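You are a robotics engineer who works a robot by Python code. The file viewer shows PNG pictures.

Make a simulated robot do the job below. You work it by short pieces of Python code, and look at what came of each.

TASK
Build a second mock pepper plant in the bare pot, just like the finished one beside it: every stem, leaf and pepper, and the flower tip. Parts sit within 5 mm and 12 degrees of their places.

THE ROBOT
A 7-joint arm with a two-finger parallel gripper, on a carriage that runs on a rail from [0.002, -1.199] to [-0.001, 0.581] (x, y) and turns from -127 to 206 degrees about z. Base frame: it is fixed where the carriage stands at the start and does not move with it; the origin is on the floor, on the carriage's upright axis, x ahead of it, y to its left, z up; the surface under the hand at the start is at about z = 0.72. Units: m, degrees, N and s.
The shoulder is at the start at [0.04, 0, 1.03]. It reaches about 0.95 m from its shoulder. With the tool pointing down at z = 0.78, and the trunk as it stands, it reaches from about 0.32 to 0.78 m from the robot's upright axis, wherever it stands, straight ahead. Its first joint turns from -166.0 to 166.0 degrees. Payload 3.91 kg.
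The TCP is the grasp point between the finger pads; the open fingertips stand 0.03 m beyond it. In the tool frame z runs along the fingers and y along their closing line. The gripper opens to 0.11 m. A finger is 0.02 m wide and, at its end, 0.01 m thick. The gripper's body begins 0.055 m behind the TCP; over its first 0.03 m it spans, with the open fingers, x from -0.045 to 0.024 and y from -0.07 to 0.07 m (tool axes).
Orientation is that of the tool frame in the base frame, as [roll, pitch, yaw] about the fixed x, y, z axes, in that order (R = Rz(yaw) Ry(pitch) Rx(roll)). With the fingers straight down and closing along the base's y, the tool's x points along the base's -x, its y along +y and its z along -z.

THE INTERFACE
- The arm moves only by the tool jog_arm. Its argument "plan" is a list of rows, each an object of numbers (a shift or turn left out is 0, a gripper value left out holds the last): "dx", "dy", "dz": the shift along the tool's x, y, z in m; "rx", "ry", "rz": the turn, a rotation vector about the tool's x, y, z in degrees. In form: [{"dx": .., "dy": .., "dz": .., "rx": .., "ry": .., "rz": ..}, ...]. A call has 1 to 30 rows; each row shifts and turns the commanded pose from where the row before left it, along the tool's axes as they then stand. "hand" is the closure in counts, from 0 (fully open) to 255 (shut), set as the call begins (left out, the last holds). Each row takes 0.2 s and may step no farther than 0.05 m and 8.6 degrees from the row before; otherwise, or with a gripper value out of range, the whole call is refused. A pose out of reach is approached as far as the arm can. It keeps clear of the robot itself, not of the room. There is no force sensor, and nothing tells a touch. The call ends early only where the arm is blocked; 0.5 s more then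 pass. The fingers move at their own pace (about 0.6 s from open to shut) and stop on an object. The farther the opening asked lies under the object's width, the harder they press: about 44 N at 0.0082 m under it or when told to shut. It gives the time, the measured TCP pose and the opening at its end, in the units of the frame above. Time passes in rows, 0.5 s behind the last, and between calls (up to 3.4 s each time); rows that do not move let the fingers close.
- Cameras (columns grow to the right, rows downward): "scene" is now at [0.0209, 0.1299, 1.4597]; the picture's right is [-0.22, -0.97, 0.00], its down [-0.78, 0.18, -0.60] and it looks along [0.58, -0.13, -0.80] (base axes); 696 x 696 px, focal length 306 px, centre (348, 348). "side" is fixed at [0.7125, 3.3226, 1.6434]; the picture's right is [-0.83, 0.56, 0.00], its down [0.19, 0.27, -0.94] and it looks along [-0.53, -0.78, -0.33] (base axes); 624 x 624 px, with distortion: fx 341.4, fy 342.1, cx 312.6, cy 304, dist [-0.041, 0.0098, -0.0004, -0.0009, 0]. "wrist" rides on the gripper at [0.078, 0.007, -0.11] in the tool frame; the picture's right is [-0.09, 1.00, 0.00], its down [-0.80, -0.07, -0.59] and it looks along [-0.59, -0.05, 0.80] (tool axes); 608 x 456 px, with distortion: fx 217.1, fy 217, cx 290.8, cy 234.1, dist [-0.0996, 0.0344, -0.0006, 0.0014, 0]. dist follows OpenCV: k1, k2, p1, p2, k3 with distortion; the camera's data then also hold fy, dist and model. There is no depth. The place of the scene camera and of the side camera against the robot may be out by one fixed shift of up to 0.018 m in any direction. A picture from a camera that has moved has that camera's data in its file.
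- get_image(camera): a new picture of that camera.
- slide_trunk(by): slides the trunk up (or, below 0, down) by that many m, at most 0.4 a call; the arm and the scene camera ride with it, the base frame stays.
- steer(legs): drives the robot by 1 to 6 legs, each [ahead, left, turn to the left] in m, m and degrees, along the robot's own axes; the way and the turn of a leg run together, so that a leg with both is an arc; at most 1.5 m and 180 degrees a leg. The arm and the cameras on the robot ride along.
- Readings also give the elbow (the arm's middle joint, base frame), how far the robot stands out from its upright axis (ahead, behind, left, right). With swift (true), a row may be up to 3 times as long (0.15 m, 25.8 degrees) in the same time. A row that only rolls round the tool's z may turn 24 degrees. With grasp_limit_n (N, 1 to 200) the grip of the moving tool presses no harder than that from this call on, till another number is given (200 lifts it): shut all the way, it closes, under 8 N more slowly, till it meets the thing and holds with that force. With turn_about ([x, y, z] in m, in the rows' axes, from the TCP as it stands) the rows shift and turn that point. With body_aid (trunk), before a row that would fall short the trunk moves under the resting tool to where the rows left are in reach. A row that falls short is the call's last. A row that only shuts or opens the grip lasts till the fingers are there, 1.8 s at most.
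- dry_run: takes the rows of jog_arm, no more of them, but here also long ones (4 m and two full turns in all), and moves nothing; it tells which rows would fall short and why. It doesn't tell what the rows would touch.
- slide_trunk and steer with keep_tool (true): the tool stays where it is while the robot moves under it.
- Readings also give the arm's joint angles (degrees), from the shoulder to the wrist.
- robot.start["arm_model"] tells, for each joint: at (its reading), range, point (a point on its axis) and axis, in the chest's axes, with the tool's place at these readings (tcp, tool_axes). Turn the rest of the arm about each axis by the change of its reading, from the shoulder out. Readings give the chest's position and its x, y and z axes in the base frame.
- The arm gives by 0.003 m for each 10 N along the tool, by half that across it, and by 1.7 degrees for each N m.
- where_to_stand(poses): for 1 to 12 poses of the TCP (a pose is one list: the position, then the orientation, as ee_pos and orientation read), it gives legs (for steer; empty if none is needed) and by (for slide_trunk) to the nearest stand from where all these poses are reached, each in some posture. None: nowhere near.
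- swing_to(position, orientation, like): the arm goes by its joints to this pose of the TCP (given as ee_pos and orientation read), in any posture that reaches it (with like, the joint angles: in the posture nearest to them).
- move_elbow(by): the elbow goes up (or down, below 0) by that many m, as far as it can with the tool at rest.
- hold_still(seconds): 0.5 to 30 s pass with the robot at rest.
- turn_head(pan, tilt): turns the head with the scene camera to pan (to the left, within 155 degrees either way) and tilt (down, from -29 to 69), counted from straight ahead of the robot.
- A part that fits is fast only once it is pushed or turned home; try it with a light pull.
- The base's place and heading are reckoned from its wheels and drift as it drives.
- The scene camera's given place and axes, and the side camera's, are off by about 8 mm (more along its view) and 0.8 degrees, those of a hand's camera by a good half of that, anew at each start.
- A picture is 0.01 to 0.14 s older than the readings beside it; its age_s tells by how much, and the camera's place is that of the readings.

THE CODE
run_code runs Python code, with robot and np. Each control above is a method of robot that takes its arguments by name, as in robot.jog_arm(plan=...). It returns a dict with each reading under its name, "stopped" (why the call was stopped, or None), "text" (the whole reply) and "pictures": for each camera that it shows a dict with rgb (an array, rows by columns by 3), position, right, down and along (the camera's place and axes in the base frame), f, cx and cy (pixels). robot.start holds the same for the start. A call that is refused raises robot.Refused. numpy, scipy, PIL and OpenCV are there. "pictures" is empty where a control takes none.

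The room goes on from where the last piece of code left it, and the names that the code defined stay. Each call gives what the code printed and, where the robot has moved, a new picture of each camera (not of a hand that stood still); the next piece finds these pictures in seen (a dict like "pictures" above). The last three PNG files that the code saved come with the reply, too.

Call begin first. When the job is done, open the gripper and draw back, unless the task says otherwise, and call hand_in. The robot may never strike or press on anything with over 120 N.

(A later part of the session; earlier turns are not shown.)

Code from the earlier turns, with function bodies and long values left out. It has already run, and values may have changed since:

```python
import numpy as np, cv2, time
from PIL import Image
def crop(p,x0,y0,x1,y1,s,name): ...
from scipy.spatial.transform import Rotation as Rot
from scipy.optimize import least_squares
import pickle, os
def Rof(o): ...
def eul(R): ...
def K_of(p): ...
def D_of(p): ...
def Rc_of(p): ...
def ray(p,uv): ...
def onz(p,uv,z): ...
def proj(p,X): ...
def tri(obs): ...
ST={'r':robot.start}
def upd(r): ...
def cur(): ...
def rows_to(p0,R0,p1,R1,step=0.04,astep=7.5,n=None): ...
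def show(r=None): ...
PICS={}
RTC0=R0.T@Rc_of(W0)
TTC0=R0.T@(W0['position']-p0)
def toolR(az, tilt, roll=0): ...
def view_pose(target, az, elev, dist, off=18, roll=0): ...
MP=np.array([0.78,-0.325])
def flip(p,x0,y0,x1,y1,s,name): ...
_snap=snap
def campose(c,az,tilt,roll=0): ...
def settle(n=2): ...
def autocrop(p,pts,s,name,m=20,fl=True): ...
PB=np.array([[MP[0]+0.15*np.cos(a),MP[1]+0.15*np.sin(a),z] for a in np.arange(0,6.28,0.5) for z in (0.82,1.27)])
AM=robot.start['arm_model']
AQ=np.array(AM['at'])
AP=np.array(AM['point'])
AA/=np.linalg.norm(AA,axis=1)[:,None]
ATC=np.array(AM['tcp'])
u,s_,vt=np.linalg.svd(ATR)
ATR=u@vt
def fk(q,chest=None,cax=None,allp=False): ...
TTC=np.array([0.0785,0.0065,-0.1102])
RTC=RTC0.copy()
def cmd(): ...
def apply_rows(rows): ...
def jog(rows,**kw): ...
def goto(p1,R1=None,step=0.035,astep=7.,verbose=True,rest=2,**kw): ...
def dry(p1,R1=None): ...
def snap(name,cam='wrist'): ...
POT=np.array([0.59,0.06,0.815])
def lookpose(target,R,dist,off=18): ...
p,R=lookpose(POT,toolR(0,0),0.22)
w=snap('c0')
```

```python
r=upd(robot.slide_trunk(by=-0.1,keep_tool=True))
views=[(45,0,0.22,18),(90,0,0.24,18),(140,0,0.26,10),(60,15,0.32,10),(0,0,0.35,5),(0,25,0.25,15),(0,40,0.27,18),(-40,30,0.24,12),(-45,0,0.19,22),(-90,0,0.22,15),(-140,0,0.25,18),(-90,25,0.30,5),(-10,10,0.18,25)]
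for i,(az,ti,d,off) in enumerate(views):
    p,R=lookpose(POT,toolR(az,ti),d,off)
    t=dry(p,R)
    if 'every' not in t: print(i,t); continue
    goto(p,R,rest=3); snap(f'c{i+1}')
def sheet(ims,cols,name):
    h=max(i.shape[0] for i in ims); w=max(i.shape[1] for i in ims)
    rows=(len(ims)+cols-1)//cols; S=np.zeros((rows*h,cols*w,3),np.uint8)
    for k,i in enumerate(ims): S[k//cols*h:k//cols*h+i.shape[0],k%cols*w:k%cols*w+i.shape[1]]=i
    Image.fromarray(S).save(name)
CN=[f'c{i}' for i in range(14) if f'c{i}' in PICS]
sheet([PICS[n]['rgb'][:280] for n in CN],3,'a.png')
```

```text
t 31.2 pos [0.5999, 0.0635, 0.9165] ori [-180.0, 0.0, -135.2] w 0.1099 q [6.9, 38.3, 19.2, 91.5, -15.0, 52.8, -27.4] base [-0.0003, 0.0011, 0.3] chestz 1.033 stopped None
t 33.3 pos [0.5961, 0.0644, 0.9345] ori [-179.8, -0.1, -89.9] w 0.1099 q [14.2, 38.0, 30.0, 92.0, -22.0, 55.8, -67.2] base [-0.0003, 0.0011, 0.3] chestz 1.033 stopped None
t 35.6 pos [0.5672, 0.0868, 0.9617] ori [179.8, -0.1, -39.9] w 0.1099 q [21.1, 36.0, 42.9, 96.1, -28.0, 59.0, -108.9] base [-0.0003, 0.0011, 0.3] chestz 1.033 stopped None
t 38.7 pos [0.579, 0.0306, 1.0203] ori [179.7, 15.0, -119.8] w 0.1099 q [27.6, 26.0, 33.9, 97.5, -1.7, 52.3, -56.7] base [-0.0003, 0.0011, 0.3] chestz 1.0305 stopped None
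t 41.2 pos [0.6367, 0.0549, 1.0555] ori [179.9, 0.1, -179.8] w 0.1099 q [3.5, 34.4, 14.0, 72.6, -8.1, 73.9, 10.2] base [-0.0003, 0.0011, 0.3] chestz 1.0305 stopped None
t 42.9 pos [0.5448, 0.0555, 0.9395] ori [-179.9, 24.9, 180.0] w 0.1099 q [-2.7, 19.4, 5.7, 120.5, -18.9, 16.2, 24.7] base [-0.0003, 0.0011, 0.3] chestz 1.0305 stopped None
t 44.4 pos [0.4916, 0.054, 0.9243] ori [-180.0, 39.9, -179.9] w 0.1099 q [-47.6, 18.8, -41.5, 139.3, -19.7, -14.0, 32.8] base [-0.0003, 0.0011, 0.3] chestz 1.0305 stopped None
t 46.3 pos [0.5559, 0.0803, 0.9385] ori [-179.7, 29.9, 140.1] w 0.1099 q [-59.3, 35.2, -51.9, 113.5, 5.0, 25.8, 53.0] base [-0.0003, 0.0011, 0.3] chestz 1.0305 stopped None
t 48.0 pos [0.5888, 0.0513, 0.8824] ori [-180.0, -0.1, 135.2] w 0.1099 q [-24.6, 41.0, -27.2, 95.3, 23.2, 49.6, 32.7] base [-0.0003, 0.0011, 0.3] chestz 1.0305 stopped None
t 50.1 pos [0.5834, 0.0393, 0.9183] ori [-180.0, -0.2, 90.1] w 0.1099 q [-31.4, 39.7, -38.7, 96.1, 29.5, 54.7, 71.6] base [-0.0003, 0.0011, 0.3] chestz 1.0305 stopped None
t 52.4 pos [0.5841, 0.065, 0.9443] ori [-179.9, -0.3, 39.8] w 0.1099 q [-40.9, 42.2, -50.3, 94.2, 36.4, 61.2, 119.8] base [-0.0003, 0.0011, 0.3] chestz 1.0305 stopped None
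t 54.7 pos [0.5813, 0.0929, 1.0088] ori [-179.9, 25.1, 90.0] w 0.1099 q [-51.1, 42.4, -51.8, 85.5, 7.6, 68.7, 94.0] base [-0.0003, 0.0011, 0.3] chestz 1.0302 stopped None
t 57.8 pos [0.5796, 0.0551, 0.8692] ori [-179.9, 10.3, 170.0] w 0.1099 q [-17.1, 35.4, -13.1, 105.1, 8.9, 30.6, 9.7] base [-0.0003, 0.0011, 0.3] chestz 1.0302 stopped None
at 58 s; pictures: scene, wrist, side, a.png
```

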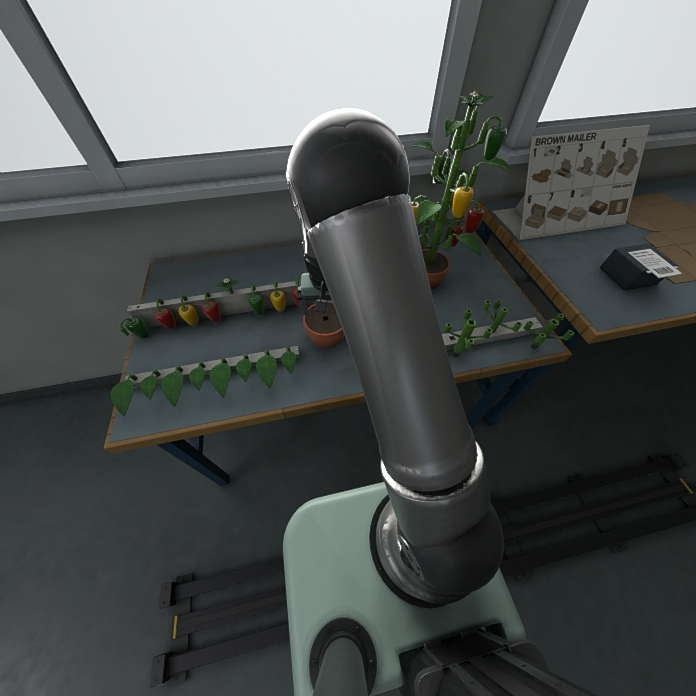

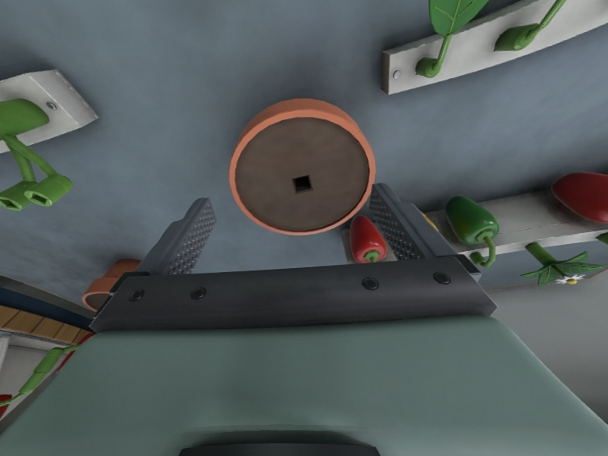

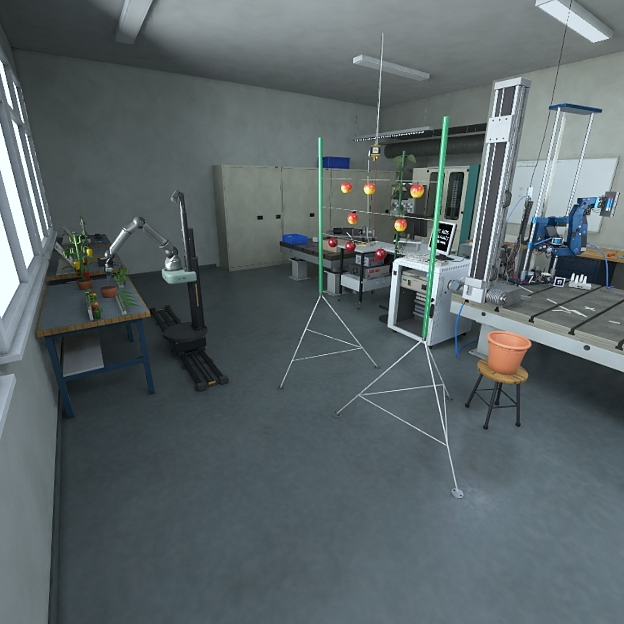

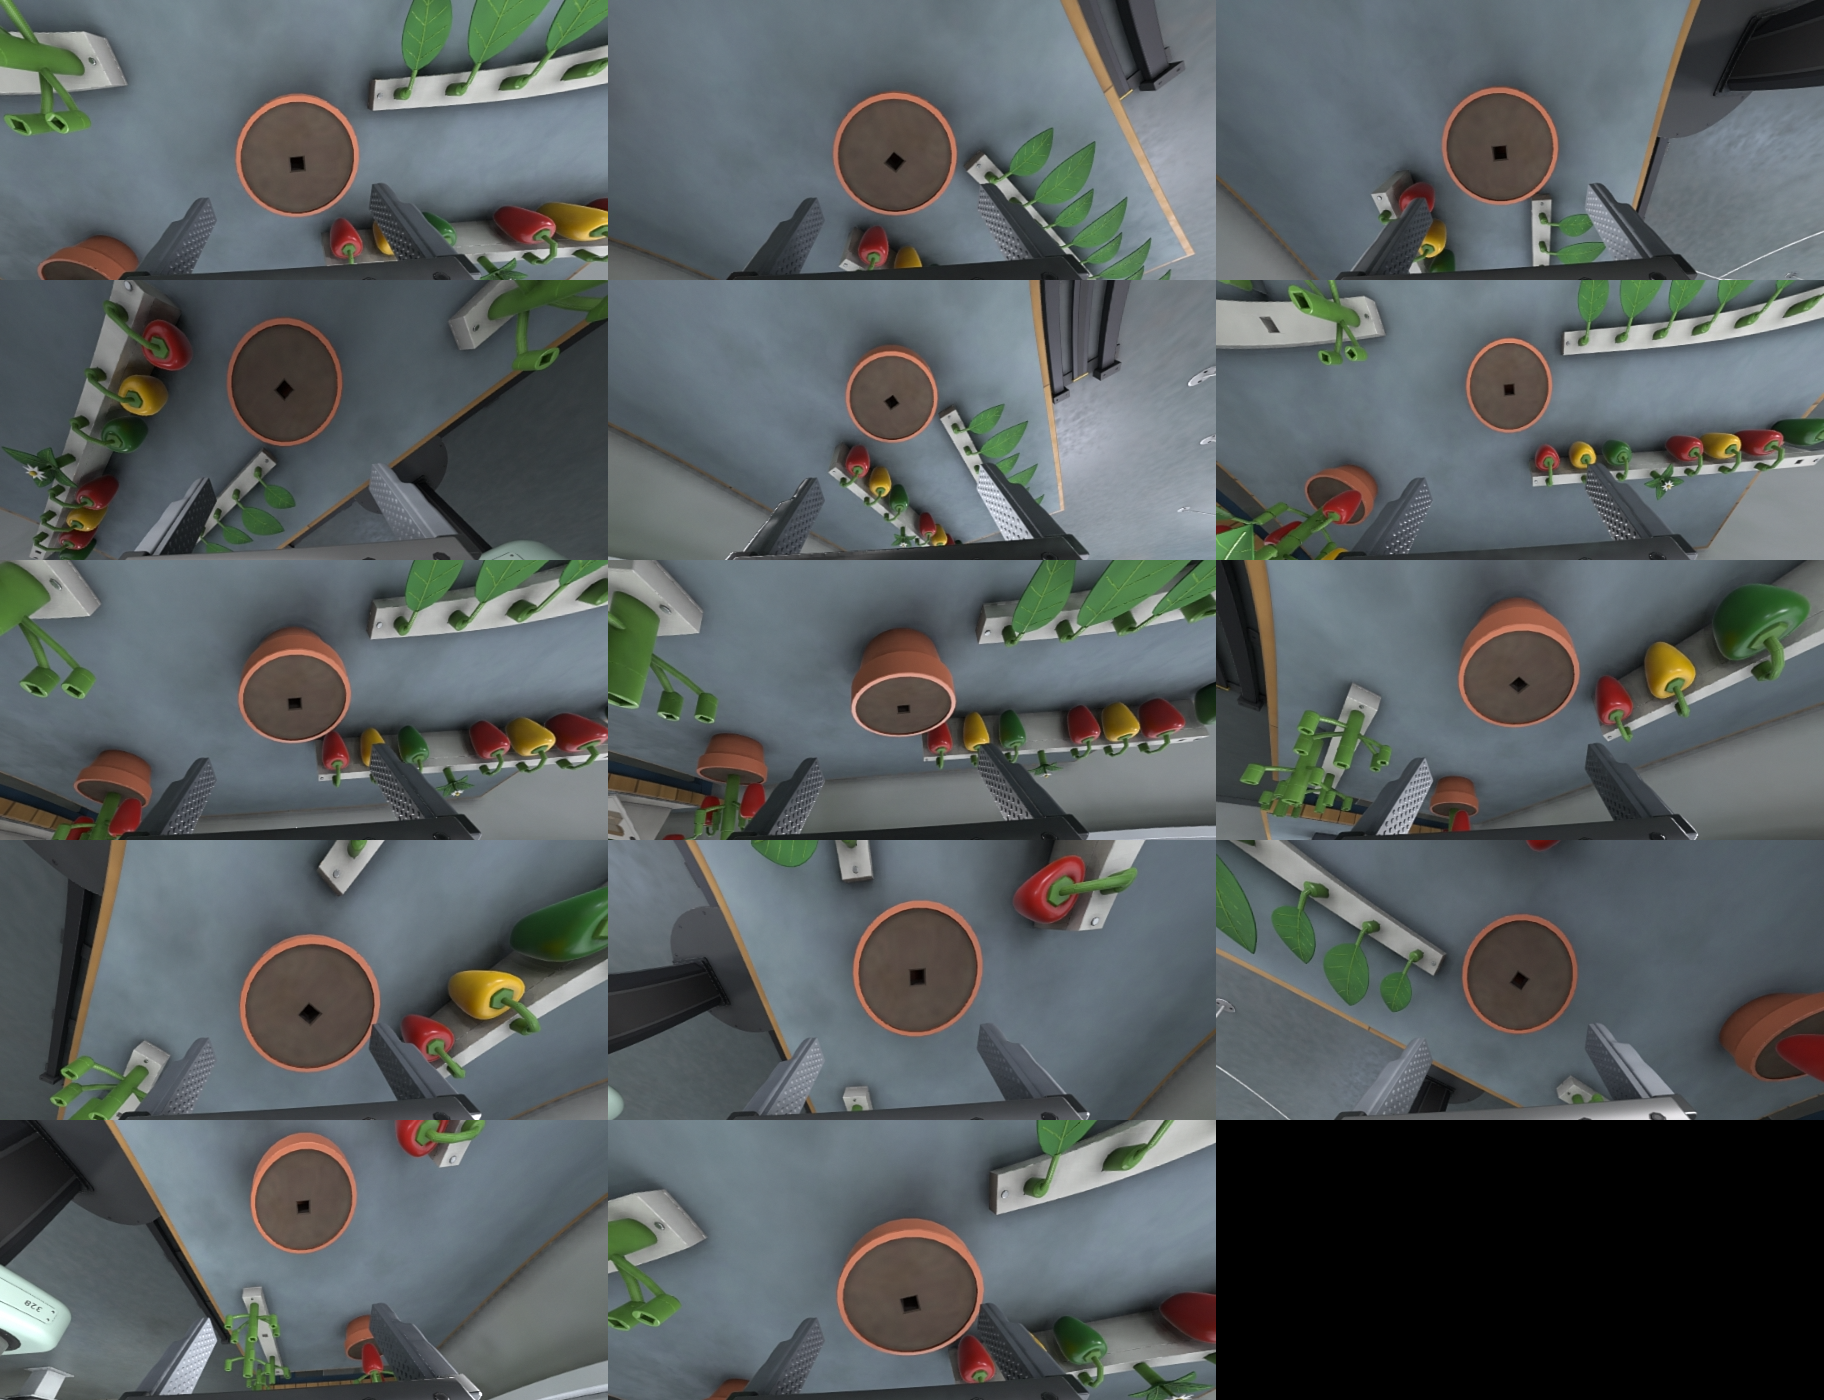

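```python
def rv(R): return np.degrees(Rot.from_matrix(R).as_rotvec())
for n in CN:
    w=PICS[n]; pc,Rc=w['cmd']; Re=Rof(w['ori'])
    print(n,'ee-cmd',((w['ee']-pc)*1000).round(1),rv(Re@Rc.T).round(2),'cam in cmd',(Rc.T@(w['position']-pc)*1000).round(1),rv(Rc.T@Rc_of(w)@RTC0.T).round(2), 'world',((w['position']-pc-Rc@TTC)*1000).round(1))
def zoom(p,X,h=20,s=8):
    u,v=proj(p,X)[0]
    M=np.array([[1/s,0,u-h],[0,1/s,v-h]])
    return cv2.warpAffine(p['rgb'],M,(2*h*s,2*h*s),flags=cv2.INTER_CUBIC|cv2.WARP_INVERSE_MAP)
sheet([zoom(PICS[n],POT,75,4) for n in ('c0','c7','c9','c13')],2,'a.png')
```

```text
c0 ee-cmd [-0.4  1.5  0.9] [-0.1  0.1 -0.1] cam in cmd [  79.1    7.7 -110.9] [0.2  0.08 0.  ] world [-0.6  1.2  0.7]
c1 ee-cmd [-2.1  0.7  2.5] [-0.  -0.  -0.2] cam in cmd [  79.     9.5 -111.1] [ 0.14  0.04 -0.05] world [-2.4  1.8  0.9]
c2 ee-cmd [-0.4  0.1  1.4] [-0.1 -0.2  0.1] cam in cmd [  77.3    8.9 -110.5] [ 0.36  0.06 -0.09] world [-2.4  1.2  0.3]
c3 ee-cmd [-1.4  0.4  0.8] [-0.22  0.05  0.1 ] cam in cmd [  76.2    7.6 -110.4] [-0.05  0.2  -0.08] world [-2.5  0.6  0.2]
c4 ee-cmd [-1.2  0.6  1.4] [0.14 0.25 0.28] cam in cmd [  78.6   10.  -111.3] [-0.08 -0.1  -0.15] world [-3.2  1.4  1.1]
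c5 ee-cmd [-1.3  1.4  2. ] [ 0.1 -0.1  0.2] cam in cmd [  80.8    5.5 -111. ] [-0.15  0.06 -0.35] world [-2.3 -1.   0.8]
c6 ee-cmd [-2.2  2.  -0.3] [-0.09  0.1  -0.04] cam in cmd [  79.5   10.3 -112. ] [ 0.13  0.07 -0.13] world [-1.7  3.8  1.2]
c7 ee-cmd [-0.4  0.5  0.2] [-0.   0.1  0.1] cam in cmd [  77.6    7.  -111.8] [-0.01  0.26 -0.16] world [-0.3  0.5  1.8]
c8 ee-cmd [-1.2  1.2  1.3] [-0.14  0.24 -0.05] cam in cmd [  79.5    7.6 -111.8] [ 0.21  0.19 -0.23] world [-0.6  1.9  0.9]
c9 ee-cmd [-1.8  1.1  1.4] [0.07 0.07 0.2 ] cam in cmd [  80.3    5.7 -111.2] [ 0.09  0.21 -0.27] world [-1.9  0.7  1. ]
c10 ee-cmd [-0.1  0.9  1. ] [0.2 0.  0.1] cam in cmd [  78.7    5.  -111. ] [-0.04  0.22 -0.17] world [-1.5  0.2  0.8]
c11 ee-cmd [-0.8  0.8  1.7] [ 0.27 -0.17 -0.2 ] cam in cmd [  76.1    4.8 -112.4] [ 0.27  0.27 -0.04] world [-3.  -0.3  2.2]
c12 ee-cmd [-2.2  0.6  0.7] [-0.1   0.09 -0.04] cam in cmd [  78.8    5.4 -111.3] [ 0.21 -0.18  0.01] world [-1.1  0.7  0.9]
c13 ee-cmd [-2.6  0.3  1.6] [-0.15 -0.28 -0.02] cam in cmd [  81.5    6.  -109.5] [ 0.16 -0.18 -0.15] world [-2.8 -0.  -1.2]
at 58 s; pictures: a.png
```

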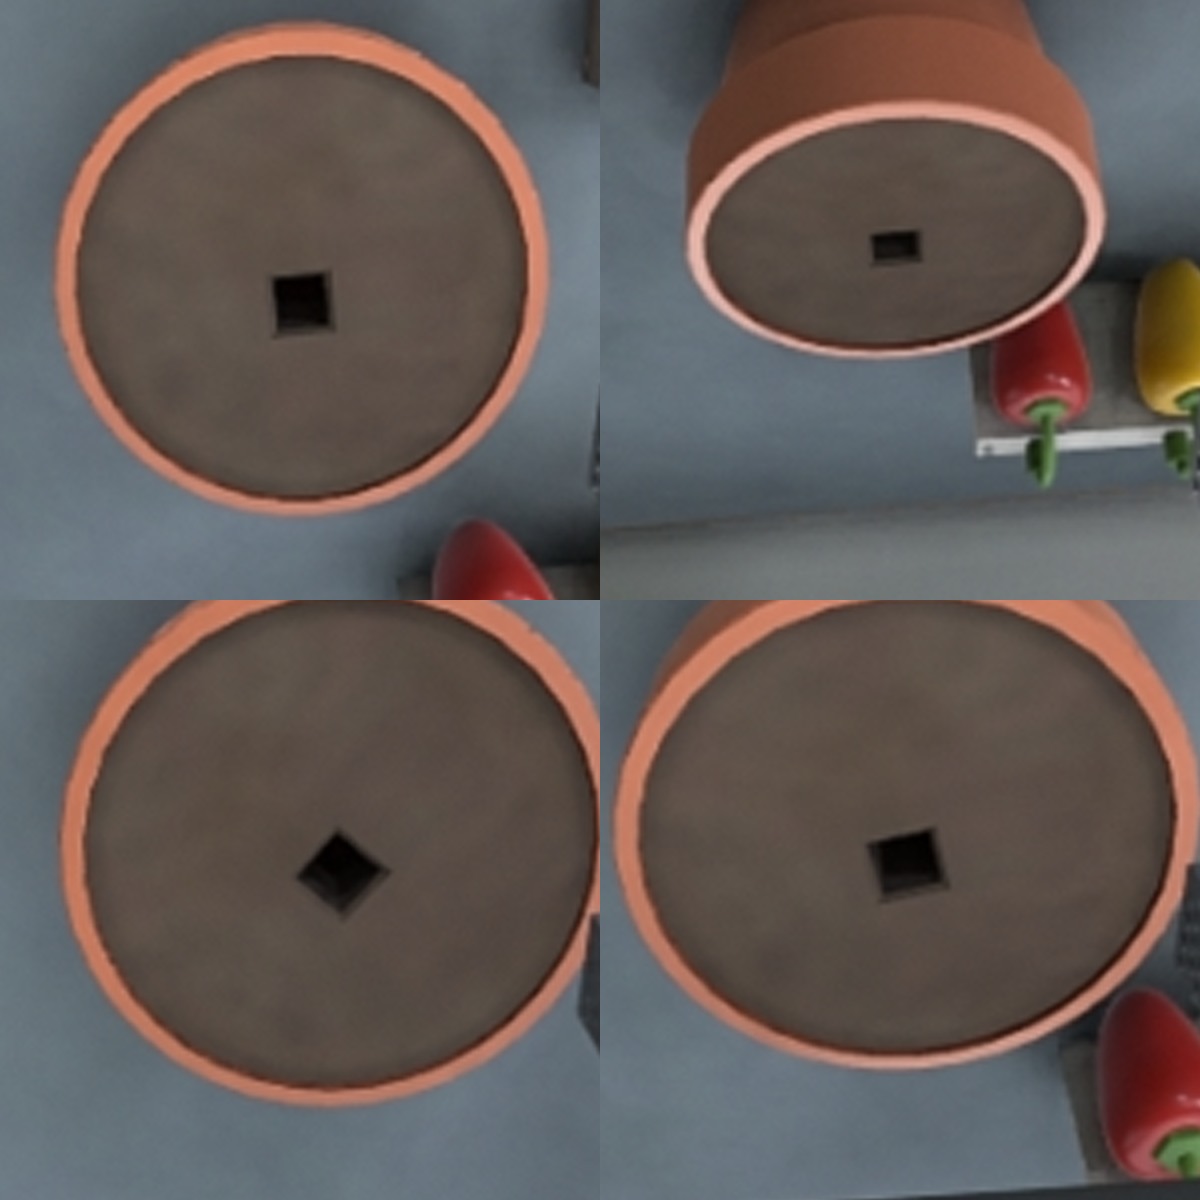

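```python
def campic(w,T=None,RT=None,pose=None):
    pc,Rc=pose if pose is not None else w['cmd']
    T=TTC if T is None else T; RT=RTC if RT is None else RT
    R=Rc@RT; q=dict(w); q['position']=pc+Rc@T; q['right'],q['down'],q['along']=R[:,0],R[:,1],R[:,2]; return q
def rect(p,x0,x1,y0,y1,z,res=0.0005):
    # top-down view: up = +x, right = -y
    xs=np.arange(x1,x0,-res); ys=np.arange(y1,y0,-res)
    X,Y=np.meshgrid(xs,ys,indexing='ij'); P=np.stack([X.ravel(),Y.ravel(),np.full(X.size,z)],1)
    uv=proj(p,P).astype(np.float32); bad=((P-p['position'])@p['along'])<0.02; uv[bad]=-10
    return cv2.remap(p['rgb'],uv[:,0].reshape(X.shape),uv[:,1].reshape(X.shape),cv2.INTER_CUBIC)
def off(n,u,v):
    i=CN.index(n); return (u-608*(i%3),v-280*(i//3))
C={n:campic(PICS[n]) for n in CN}
print('leaf screw',tri([(C[n],off(n,*uv)) for n,uv in dict(c0=(379,96),c1=(979,165),c2=(1542,207),c3=(267,460),c5=(1568,343),c6=(381,626),c7=(988,633),c11=(1436,962),c13=(1005,1194)).items()]))
print('stem screw',tri([(C[n],off(n,*uv)) for n,uv in dict(c0=(92,61),c3=(475,328),c5=(1367,318),c6=(56,585),c7=(667,610),c8=(1362,700),c9=(147,1060),c13=(659,1225)).items()]))
print('pep screw',tri([(C[n],off(n,*uv)) for n,uv in dict(c2=(1383,198),c3=(128,286),c10=(1095,922),c12=(452,1158),c8=(1608,736)).items()]))
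print('hole',tri([(C[n],off(n,*uv)) for n,uv in dict(c0=(297,163),c1=(895,161),c2=(1499,152),c3=(284,389),c5=(1509,389),c6=(294,703),c7=(903,708),c8=(1519,684),c9=(310,1013),c11=(1519,980),c13=(910,1303)).items()]))
```

```text
leaf screw (array([0.5488, 0.1623, 0.731 ]), [[-0.5, 3.2], [-0.7, 2.5], [-0.6, -1.9], [0.4, 3.6], [0.4, 4.0], [-0.8, -2.0], [1.2, -2.8], [-2.1, 4.1], [-3.8, 2.7]])
stem screw (array([ 0.4852, -0.1505,  0.7358]), [[5.1, 3.9], [-1.5, 5.9], [-0.0, 2.8], [-0.3, -5.0], [-7.0, -8.0], [-1.5, 6.1], [0.5, 1.2], [6.9, 1.7]])
pep screw (array([0.7737, 0.1   , 0.7851]), [[-3.3, 0.2], [4.0, 6.2], [-5.0, 3.0], [1.4, 2.8], [2.0, -1.4]])
hole (array([0.6054, 0.0596, 0.781 ]), [[-0.2, 2.8], [0.0, 1.5], [0.3, 1.8], [1.2, 4.1], [0.0, 4.9], [1.0, -1.9], [0.4, -2.3], [-0.6, -0.6], [-1.6, 1.8], [1.0, 2.9], [-1.2, -0.6]])
at 58 s; pictures: none, as the robot has not moved
```

```python
OBS={'leaf':dict(c0=(379,96),c1=(979,165),c2=(1542,207),c3=(267,460),c5=(1568,343),c6=(381,626),c7=(988,633),c11=(1436,962),c13=(1005,1194)),
'stem':dict(c0=(92,61),c3=(475,328),c5=(1367,318),c6=(56,585),c7=(667,610),c8=(1362,700),c9=(147,1060),c13=(659,1225)),
'pep':dict(c2=(1383,198),c3=(128,286),c10=(1095,922),c12=(452,1158),c8=(1608,736)),
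'hole':dict(c0=(297,163),c1=(895,161),c2=(1499,152),c3=(284,389),c5=(1509,389),c6=(294,703),c7=(903,708),c8=(1519,684),c9=(310,1013),c11=(1519,980),c13=(910,1303))}
X0=np.array([[0.5488,0.1623,0.731],[0.4852,-0.1505,0.7358],[0.7737,0.1,0.7851],[0.6054,0.0596,0.781]])
def res(x):
    T=TTC+x[:3]; RT=Rot.from_rotvec(x[3:6]).as_matrix()@RTC0; out=[]
    for k,(nm,o) in enumerate(OBS.items()):
        for n,uv in o.items():
            out.append(proj(campic(PICS[n],T,RT),x[6+3*k:9+3*k])[0]-off(n,*uv))
    return np.concatenate(out)
f=least_squares(res,np.r_[np.zeros(6),X0.ravel()],x_scale=0.001)
print(f.x[:3]*1000,np.degrees(f.x[3:6]),f.x[6:].reshape(-1,3)); print(f.fun.round(1).reshape(-1,2).T, f.fun.std())
```

```text
[-5.5627  0.6868  6.5192] [ 0.1135 -0.3728  0.1453] [[ 0.5519  0.1569  0.744 ]
 [ 0.4916 -0.1379  0.7487]
 [ 0.7606  0.0974  0.7985]
 [ 0.6047  0.0602  0.7919]]
[[ 1.   0.  -0.8 -0.4  0.3 -0.5  0.4 -2.9 -0.8  1.5  0.6  0.3  1.   0.5 -0.9 -1.2  1.5 -3.8  1.  -0.7 -0.7  1.9  0.2 -0.1 -0.1  0.2  0.1  1.5  1.  -0.2 -1.
   0.6 -0.5]
 [ 0.4  1.  -3.3  0.3 -0.5 -1.8  0.6  1.1  1.6  0.2 -0.6 -1.9 -3.4 -0.4  5.9  0.9  1.5 -0.4  0.  -2.2  1.5 -0.9  0.9 -0.   0.2 -0.1  0.1 -1.5  0.  -0.6  0.6
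   0.3  0.9]] 1.4083831420104114
at 58 s; pictures: none, as the robot has not moved
```

```python
TTC=TTC+f.x[:3]; RTC=Rot.from_rotvec(f.x[3:6]).as_matrix()@RTC0
C={n:campic(PICS[n]) for n in CN}
sheet([rect(C[n],0.35,0.85,-0.3,0.4,0.746,0.001) for n in ('c0','c5','c3','c8','c4','c12')],2,'a.png')
```

```text
at 58 s; pictures: a.png
```

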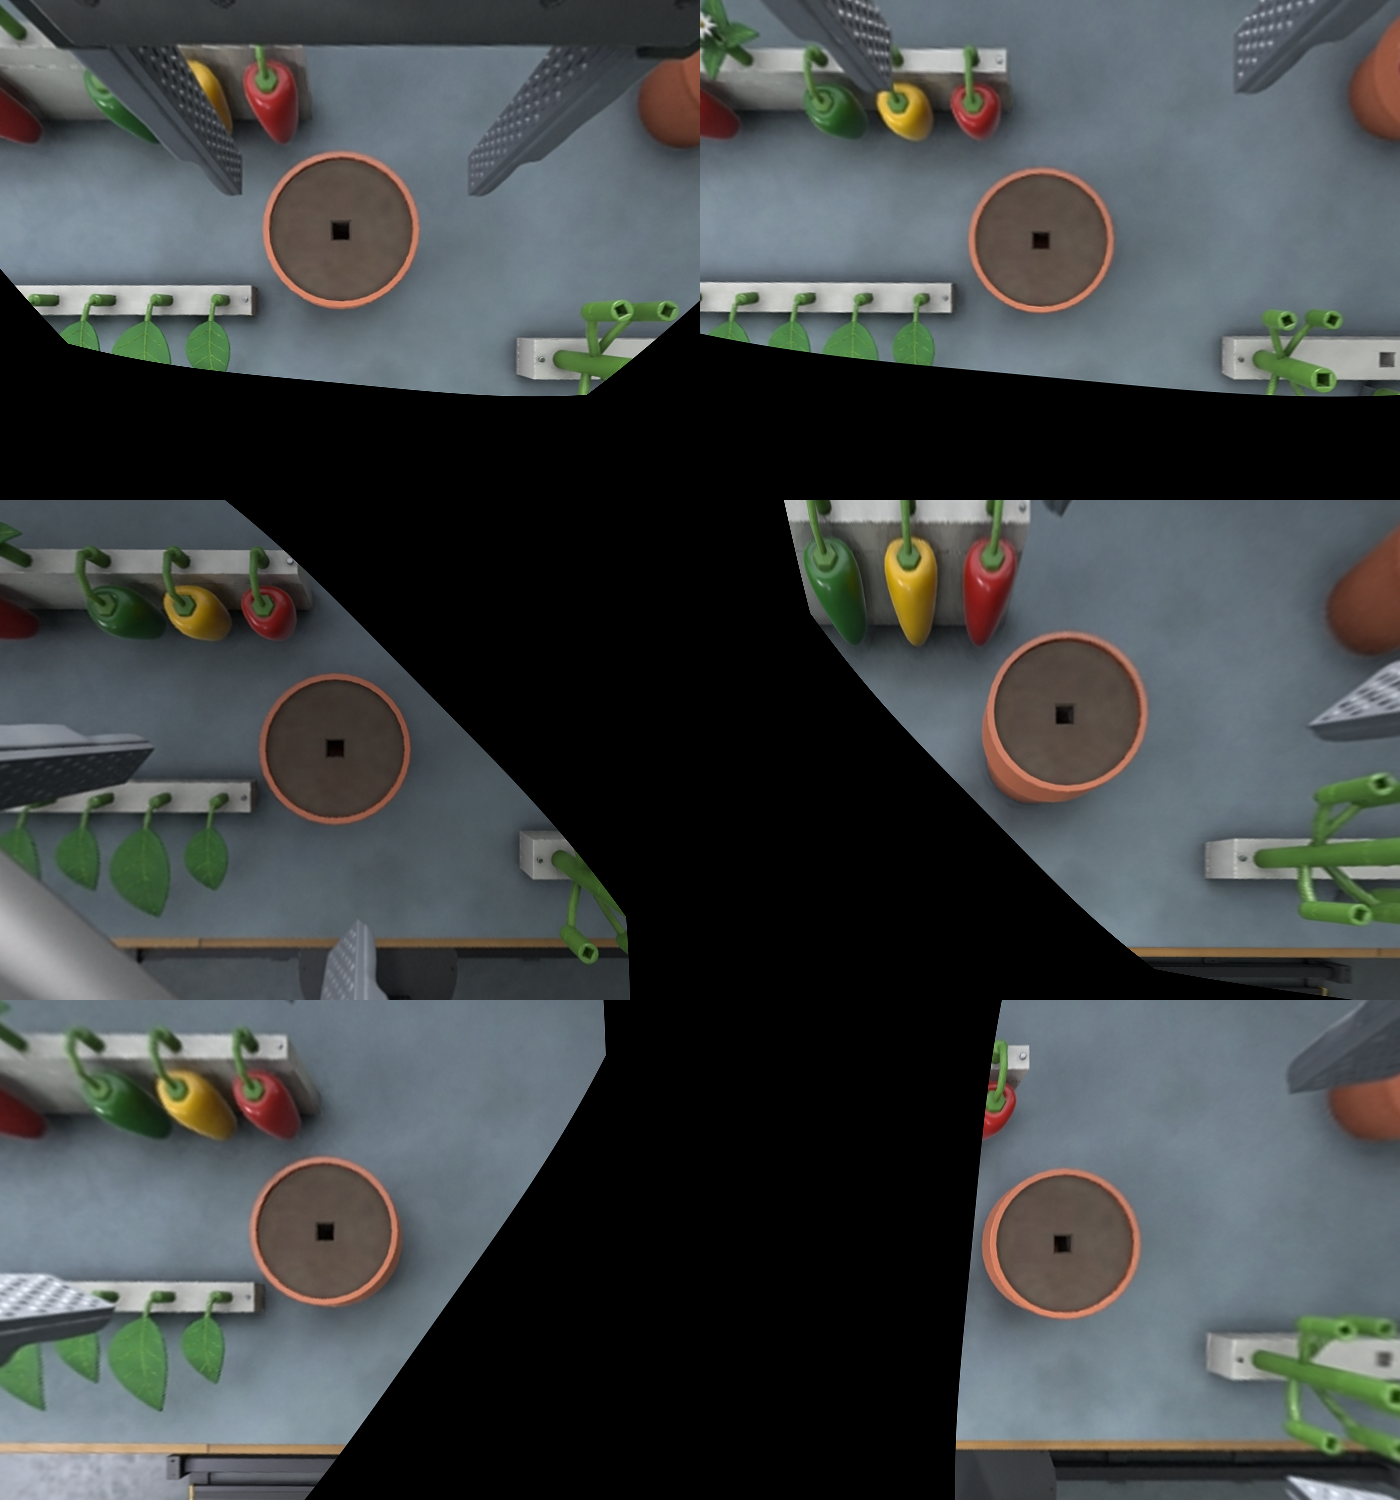

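```python
from scipy.ndimage import map_coordinates, gaussian_filter
GM=np.zeros((456,608),np.uint8)
cv2.fillPoly(GM,[np.array([[0,456],[0,420],[88,325],[120,270],[168,222],[200,192],[214,195],[221,220],[197,268],[388,256],[366,212],[368,180],[386,179],[420,205],[485,265],[503,310],[608,410],[608,456]])],1)
def chan(w,kind):
    key='_'+kind
    if key not in w:
        im=w['rgb'].astype(np.float32)
        w[key]={'L':im@np.array([.3,.59,.11],np.float32),'RB':im[...,0]-im[...,2],'R':im[...,0],'B':im[...,2],'G':im[...,1]-0.5*(im[...,0]+im[...,2])}[kind]
    return w[key]
def find_edges(img,uv,nrm,rng,pol,minc,mask=GM):
    ts=np.arange(-rng-1,rng+1.01,0.25); tg=np.stack([-nrm[:,1],nrm[:,0]],1)
    prof=0
    for o in (-0.7,0,0.7):
        P=uv[:,None,:]+ts[None,:,None]*nrm[:,None,:]+o*tg[:,None,:]
        prof=prof+map_coordinates(img,[P[...,1],P[...,0]],order=1,mode='nearest')/3
    g=gaussian_filter(prof,(0,2.5),order=(0,1))*4
    g=g*pol if pol else np.abs(g)
    g=g[:,4:-4]; tt=ts[4:-4]; k=g.argmax(1); ok=(k>0)&(k<len(tt)-1); k=np.clip(k,1,len(tt)-2); i=np.arange(len(k))
    a,b,c=g[i,k-1],g[i,k],g[i,k+1]; t=tt[k]+0.25*0.5*(a-c)/np.where(np.abs(a-2*b+c)>1e-6,a-2*b+c,-1)
    E=uv+t[:,None]*nrm; H,Wd=img.shape
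    ok&=(b>minc)&(uv[:,0]>3+rng)&(uv[:,0]<Wd-4-rng)&(uv[:,1]>3+rng)&(uv[:,1]<H-4-rng)
    if mask is not None: ok&=mask[np.clip(E[:,1],0,H-1).astype(int),np.clip(E[:,0],0,Wd-1).astype(int)]==0
    return E,ok
# scene parameters
SP=dict(px=0.6047,py=0.0602,pz=0.796,pr=0.055,sz=0.792,sa=0.0075,syaw=0.,tz=0.72,tfx=0.41,tfk=0.,tly=0.64,tbx=1.10,lz=0.743,lfx=0.5655,lnx=0.536,ley=0.149,rz=0.748,rfx=0.512,rnx=0.471,rey=-0.128,qz=0.80,qfx=0.771,qnx=0.751,qey=0.09)
SK=list(SP)
def curves(s):
    out=[]; a=np.linspace(0,2*np.pi,48,endpoint=False); ex=np.array([1.,0,0]); ey=np.array([0,1.,0])
    n=np.stack([np.cos(a),np.sin(a),0*a],1)
    out.append(('rim',np.array([s['px'],s['py'],s['pz']])+s['pr']*n,n,'R',1,10))
    for k in range(4):
        th=s['syaw']+k*np.pi/2; n=np.array([np.cos(th),np.sin(th),0]); t=np.array([-n[1],n[0],0])
        out.append(('sock',np.array([s['px'],s['py'],s['sz']])+s['sa']*n+np.linspace(-0.004,0.004,4)[:,None]*t,np.tile(n,(4,1)),'L',1,5))
    k=s['tfk']
    def lx(nm,x,y0,y1,z,N,sg,ch,mc):
        y=np.linspace(y0,y1,N); out.append((nm,np.stack([x+k*y,y,z+0*y],1),np.tile(sg*ex,(N,1)),ch,1,mc))
    def ly(nm,y,x0,x1,z,N,sg,ch,mc):
        x=np.linspace(x0,x1,N); out.append((nm,np.stack([x,y-k*(x-0.6),z+0*x],1),np.tile(sg*ey,(N,1)),ch,1,mc))
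    lx('tf',s['tfx'],-0.5,0.6,s['tz'],50,-1,'RB',8)
    ly('tl',s['tly'],0.43,1.05,s['tz'],15,1,'RB',6)
    lx('tb',s['tbx'],-0.5,0.6,s['tz'],25,1,'RB',5)
    lx('lf',s['lfx'],0.153,0.55,s['lz'],30,-1,'R',10); lx('ln',s['lnx'],0.153,0.55,s['lz'],30,1,'B',10); ly('le',s['ley'],0.54,0.562,s['lz'],6,1,'R',8)
    lx('rf',s['rfx'],-0.132,-0.4,s['rz'],20,-1,'R',10); lx('rn',s['rnx'],-0.132,-0.4,s['rz'],20,1,'B',10)
    lx('qf',s['qfx'],0.094,0.5,s['qz'],30,-1,'R',10); lx('qn',s['qnx'],0.094,0.5,s['qz'],30,1,'R',10); ly('qe',s['qey'],0.754,0.768,s['qz'],5,1,'R',8)
    return out
def measure(cp,w,cv,rng):
    M=[]
    for ci,(nm,P,N,ch,pol,mc) in enumerate(cv):
        Xc=(P-cp['position'])@Rc_of(cp); vis=(Xc[:,2]>0.03)&(np.hypot(Xc[:,0],Xc[:,1])<1.9*Xc[:,2])
        if vis.sum()==0: continue
        T=np.cross([0,0,1.],N); uv=proj(cp,P); t=proj(cp,P+1e-4*T)-uv; t/=np.linalg.norm(t,axis=1)[:,None]+1e-12; n=np.stack([-t[:,1],t[:,0]],1)
        n*=np.sign(((proj(cp,P+1e-4*N)-uv)*n).sum(1))[:,None]
        idx=np.where(vis)[0]
        E,ok=find_edges(chan(w,ch),uv[idx],n[idx],rng,pol,mc)
        if ok.any(): M.append((ci,idx[ok],E[ok],n[idx][ok]))
    return M
def vpose(w,d):
    pc,Rc=w['cmd']; return pc+d[:3],Rot.from_rotvec(d[3:]).as_matrix()@Rc
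xh=np.zeros(6); xs=np.array([SP[k] for k in SK]); xv=np.zeros((len(CN),6))
Tb,Rb=TTC.copy(),RTC.copy()
def unpack(x): return x[:6],x[6:6+len(SK)],x[6+len(SK):].reshape(-1,6)
def cams(xh,xv): 
    T=Tb+xh[:3]; RT=Rot.from_rotvec(xh[3:]).as_matrix()@Rb
    return [campic(PICS[n],T,RT,vpose(PICS[n],d)) for n,d in zip(CN,xv)]
xs0=xs.copy()
def resid(x,MM,sp=0.0005,sr=np.radians(0.1)):
    xh,xs,xv=unpack(x); cv=curves(dict(zip(SK,xs))); out=[]
    for cp,M in zip(cams(xh,xv),MM):
        P=np.concatenate([cv[ci][1][idx] for ci,idx,E,n in M]); E=np.concatenate([m[2] for m in M]); n=np.concatenate([m[3] for m in M])
        out.append(((proj(cp,P)-E)*n).sum(1)/0.5)
    out.append((xv/np.array([sp]*3+[sr]*3)).ravel()); out.append((xs-xs0)/0.02)
    return np.concatenate(out)
x=np.r_[xh,xs,xv.ravel()]
t0=time.time()
for rng in (5,3,2):
    xh,xs,xv=unpack(x); cv=curves(dict(zip(SK,xs)))
    MM=[measure(cp,PICS[n],cv,rng) for n,cp in zip(CN,cams(xh,xv))]
    f=least_squares(resid,x,args=(MM,),loss='soft_l1',f_scale=1.0,x_scale=0.001,max_nfev=12); x=f.x
    print(rng,len(f.fun),np.median(np.abs(f.fun))*0.5,time.time()-t0)
xh,xs,xv=unpack(x)
print((Tb+xh[:3])*1000,rv(Rot.from_rotvec(xh[3:]).as_matrix()@Rb@RTC0.T)); print({k:round(v,4) for k,v in zip(SK,xs)})
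print(np.c_[xv[:,:3]*1000,np.degrees(xv[:,3:])].round(2))
```

```text
5 1863 0.1198185386258731 5.069487810134888
3 2046 0.10982787399683022 10.3793203830719
2 2079 0.09942317466960715 15.564526081085205
[  72.4076    7.2372 -104.4745] [ 0.0796 -0.2697 -0.1671]
{'px': np.float64(0.6046), 'py': np.float64(0.0601), 'pz': np.float64(0.797), 'pr': np.float64(0.0584), 'sz': np.float64(0.793), 'sa': np.float64(0.0072), 'syaw': np.float64(0.0097), 'tz': np.float64(0.7191), 'tfx': np.float64(0.3945), 'tfk': np.float64(-0.0029), 'tly': np.float64(0.626), 'tbx': np.float64(1.0659), 'lz': np.float64(0.7411), 'lfx': np.float64(0.5668), 'lnx': np.float64(0.537), 'ley': np.float64(0.1511), 'rz': np.float64(0.7478), 'rfx': np.float64(0.5123), 'rnx': np.float64(0.4722), 'rey': np.float64(-0.128), 'qz': np.float64(0.7992), 'qfx': np.float64(0.7708), 'qnx': np.float64(0.7507), 'qey': np.float64(0.0913)}
[[ 0.68 -0.1  -0.44 -0.07  0.01 -0.21]
 [-0.14  0.11 -0.12 -0.09  0.01 -0.15]
 [ 0.79 -0.27 -0.07 -0.03 -0.14  0.12]
 [ 0.19  0.07 -0.13 -0.1  -0.04 -0.02]
 [-0.8   0.14  0.08  0.29  0.07  0.09]
 [-0.09 -0.07  0.12  0.07 -0.02  0.09]
 [-0.67  1.02 -1.11  0.04 -0.07 -0.05]
 [ 0.58  0.39 -0.1   0.09 -0.05  0.06]
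 [-0.34  0.9   0.2  -0.1   0.02  0.07]
 [-0.34 -0.27  0.74  0.04  0.16  0.12]
 [ 0.04 -0.15 -0.16  0.18 -0.01 -0.  ]
 [-0.05  0.12  0.36  0.05 -0.01 -0.16]
 [ 0.09 -0.72  0.18 -0.19  0.01 -0.05]
 [ 0.18 -0.83  0.1  -0.04 -0.18  0.03]]
at 58 s; pictures: none, as the robot has not moved
```

```python
TTC=Tb+xh[:3]; RTC=Rot.from_rotvec(xh[3:]).as_matrix()@Rb; SP=dict(zip(SK,xs))
TN=np.array([0.0785,0.0065,-0.1102])
def sources(w):
    Rn=Rot.from_rotvec(np.radians([0.06,0.06,-0.14])).as_matrix()@RTC0
    Rc=Rc_of(w)@Rn.T
    return dict(cmd=w['cmd'],ee=(w['ee'],Rof(w['ori'])),cam=(w['position']-Rc@TN,Rc),fk=fk(w['q'],w['chest'],w['chestax']))
true=[vpose(PICS[n],d) for n,d in zip(CN,xv)]
DD={}
for k in ('cmd','ee','cam','fk'):
    D=np.array([np.r_[(sources(PICS[n])[k][0]-t[0])*1000,rv(sources(PICS[n])[k][1]@t[1].T)] for n,t in zip(CN,true)]); DD[k]=D
    print(k,'mean',D.mean(0).round(2),'std',D.std(0).round(2))
for ks in (('ee','cam'),('ee','cam','fk'),('cmd','ee','cam','fk')):
    print(ks,np.mean([DD[k] for k in ks],0).std(0).round(2))
print(np.array([np.corrcoef(DD['cmd'][:,i],DD['cam'][:,i])[0,1] for i in range(6)]))
```

```text
cmd mean [-0.01 -0.02  0.03 -0.01  0.02  0.  ] std [0.45 0.5  0.4  0.12 0.08 0.1 ]
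ee mean [-1.3   0.83  1.22 -0.02  0.04  0.03] std [0.69 0.48 0.57 0.1  0.12 0.08]
cam mean [-1.85  0.93  0.83 -0.    0.01 -0.01] std [0.72 0.7  0.75 0.1  0.1  0.08]
fk mean [-1.56  0.67  1.03 -0.02  0.02  0.05] std [0.47 0.45 0.59 0.08 0.1  0.05]
('ee', 'cam') [0.55 0.42 0.42 0.09 0.1  0.06]
('ee', 'cam', 'fk') [0.36 0.35 0.34 0.08 0.09 0.05]
('cmd', 'ee', 'cam', 'fk') [0.29 0.28 0.31 0.08 0.07 0.05]
[ 0.0891 -0.318   0.4972  0.0088 -0.0839  0.3762]
at 58 s; pictures: none, as the robot has not moved
```

```python
GO=np.array([-1.55,0.8,1.05])*1e-3
for n in CN: PICS[n]['cmd']=(PICS[n]['cmd'][0]+GO,PICS[n]['cmd'][1])
ST['cmd']=(ST['cmd'][0]+GO,ST['cmd'][1])
POT=np.array([SP['px'],SP['py'],SP['sz']])+GO; print(POT)
def meanpose(ps,wt=None):
    return np.average([p[0] for p in ps],0,wt),Rot.from_matrix([p[1] for p in ps]).mean(wt).as_matrix()
def bestpose(w,usecmd=True):
    w=dict(w); has='cmd' in w; w.setdefault('cmd',None); s=sources(w)
    m=meanpose([s['ee'],s['cam'],s['fk']],[1,0.7,1.2])
    if has and usecmd and np.linalg.norm(m[0]-s['cmd'][0])<0.0022 and np.linalg.norm(rv(m[1]@s['cmd'][1].T))<0.5: m=meanpose([m,s['cmd']],[2,1])
    return m
def cam(n):
    w=PICS[n] if isinstance(n,str) else n
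    return campic(w,pose=w['pose'] if 'pose' in w else bestpose(w))
for n,t in zip(CN,true): PICS[n]['pose']=(t[0]+GO,t[1])
def cylpts(c,r,z0,z1,d=0.01):
    out=[]
    for z in np.linspace(z0,z1,max(2,int((z1-z0)/d)+1)):
        a=np.linspace(0,2*np.pi,max(6,int(2*np.pi*r/d)),endpoint=False); out.append(np.c_[c[0]+r*np.cos(a),c[1]+r*np.sin(a),z+0*a])
    for rr in np.arange(0,r,d):
        a=np.linspace(0,2*np.pi,max(1,int(2*np.pi*rr/d)),endpoint=False); out.append(np.c_[c[0]+rr*np.cos(a),c[1]+rr*np.sin(a),z1+0*a])
    return np.concatenate(out)
def boxpts(x0,x1,y0,y1,z0,z1,d=0.01):
    g=[np.linspace(a,b,max(2,int((b-a)/d)+1)) for a,b in ((x0,x1),(y0,y1),(z0,z1))]
    P=np.stack(np.meshgrid(*g,indexing='ij'),-1).reshape(-1,3)
    return P[(P[:,0]==x0)|(P[:,0]==x1)|(P[:,1]==y0)|(P[:,1]==y1)|(P[:,2]==z1)]
OB=dict(model=cylpts([0.79,-0.33],0.165,0.72,1.28,0.015),pot=cylpts(POT,0.065,0.72,0.799),stems=boxpts(0.37,0.56,-0.66,-0.10,0.72,0.875),leaves=boxpts(0.41,0.57,0.15,0.66,0.72,0.79),peppers=boxpts(0.66,0.80,0.09,0.66,0.72,0.865),table=boxpts(0.39,1.07,-0.65,0.63,0.719,0.72,0.02))
def gboxes(w):
    h=w/2
    B={'fing+':([-0.01,h,0.005],[0.01,h+0.011,0.03]),'fing-':([-0.01,-h-0.011,0.005],[0.01,-h,0.03]),
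       'fb+':([-0.012,h,-0.055],[0.012,h+0.018,0.005]),'fb-':([-0.012,-h-0.018,-0.055],[0.012,-h,0.005]),
       'body':([-0.045,-0.07,-0.085],[0.024,0.07,-0.055]),'body2':([-0.047,-0.075,-0.14],[0.04,0.075,-0.085]),
       'cam':([0.04,-0.018,-0.15],[0.105,0.032,-0.09]),'wrist':([-0.055,-0.055,-0.26],[0.055,0.055,-0.14])}
    return {k:(np.array(a),np.array(b)) for k,(a,b) in B.items()}
def clearance(p,R,w=None,skip=(),ob=None):
    w=ST['r']['gripper_width'] if w is None else w; best=(9,None,None); B=gboxes(w)
    for k,P in (ob or OB).items():
        if k in skip: continue
        Q=(P-p)@R; Q=Q[np.linalg.norm(Q-[0,0,-0.11],axis=1)<0.3]
        if not len(Q): continue
        for b,(lo,hi) in B.items():
            d=np.linalg.norm(np.maximum(0,np.maximum(lo-Q,Q-hi)),axis=1).min()
            if d<best[0]: best=(round(float(d),4),k,b)
    return best
def pathclear(p1,R1,w=None,skip=(),p0=None,R0=None):
    if p0 is None: p0,R0=cmd()
    r=Rot.from_matrix(R0.T@R1).as_rotvec(); n=int(max(2,np.linalg.norm(p1-p0)/0.015,np.degrees(np.linalg.norm(r))/5))
    return min((clearance(p0+(p1-p0)*t,R0@Rot.from_rotvec(r*t).as_matrix(),w,skip) for t in np.linspace(0,1,n+1)[1:]),key=lambda c:c[0])
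def safe(p1,R1=None,m=0.015,skip=(),**kw):
    p1=np.array(p1,float); R1=cmd()[1] if R1 is None else R1
    c=pathclear(p1,R1,skip=skip)
    if c[0]<m: raise RuntimeError(f'clearance {c} to {p1}')
    t=dry(p1,R1)
    if 'every' not in t: raise RuntimeError(t)
    r=goto(p1,R1,**kw)
    if r['stopped']: raise RuntimeError(r['stopped'])
    return r
goto([0.55,0.03,0.96],toolR(0,0))
for i,(x_,y_,az) in enumerate([(0.52,-0.16,0),(0.50,-0.30,0),(0.50,-0.43,-10),(0.47,-0.55,-10)]):
    safe([x_,y_,0.945],toolR(az,0),rest=3); snap(f't{i}')
sheet([cv2.resize(PICS[f't{i}']['rgb'][:270,100:500],None,fx=2,fy=2,interpolation=cv2.INTER_CUBIC) for i in range(4)],2,'a.png')
```

```text
[0.603  0.0609 0.794 ]
t 59.0 pos [0.5505, 0.0284, 0.9597] ori [180.0, -0.2, 180.0] w 0.1099 q [-11.5, 26.9, -10.7, 100.8, 6.0, 53.1, -1.7] base [-0.0003, 0.0011, 0.3] chestz 1.0302 stopped None
t 60.8 pos [0.5185, -0.1606, 0.9455] ori [180.0, -0.2, 179.9] w 0.1099 q [7.0, 27.4, -14.6, 103.2, 8.5, 50.6, -25.4] base [-0.0003, 0.0011, 0.3] chestz 1.0302 stopped None
t 62.5 pos [0.4966, -0.3008, 0.9444] ori [180.0, -0.2, 179.9] w 0.1099 q [22.2, 33.0, -15.3, 93.9, 10.0, 54.6, -40.9] base [-0.0003, 0.0011, 0.3] chestz 1.0302 stopped None
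t 64.0 pos [0.4974, -0.4281, 0.9456] ori [-179.8, 0.1, 169.9] w 0.1099 q [33.1, 44.4, -16.9, 73.8, 13.1, 63.6, -41.1] base [-0.0003, 0.0011, 0.3] chestz 1.0302 stopped None
t 65.5 pos [0.4668, -0.5502, 0.9435] ori [180.0, 0.0, 170.0] w 0.1099 q [45.9, 57.5, -15.8, 48.5, 13.8, 75.5, -48.0] base [-0.0003, 0.0011, 0.3] chestz 1.0302 stopped None
at 66 s; pictures: scene, wrist, side, a.png
```

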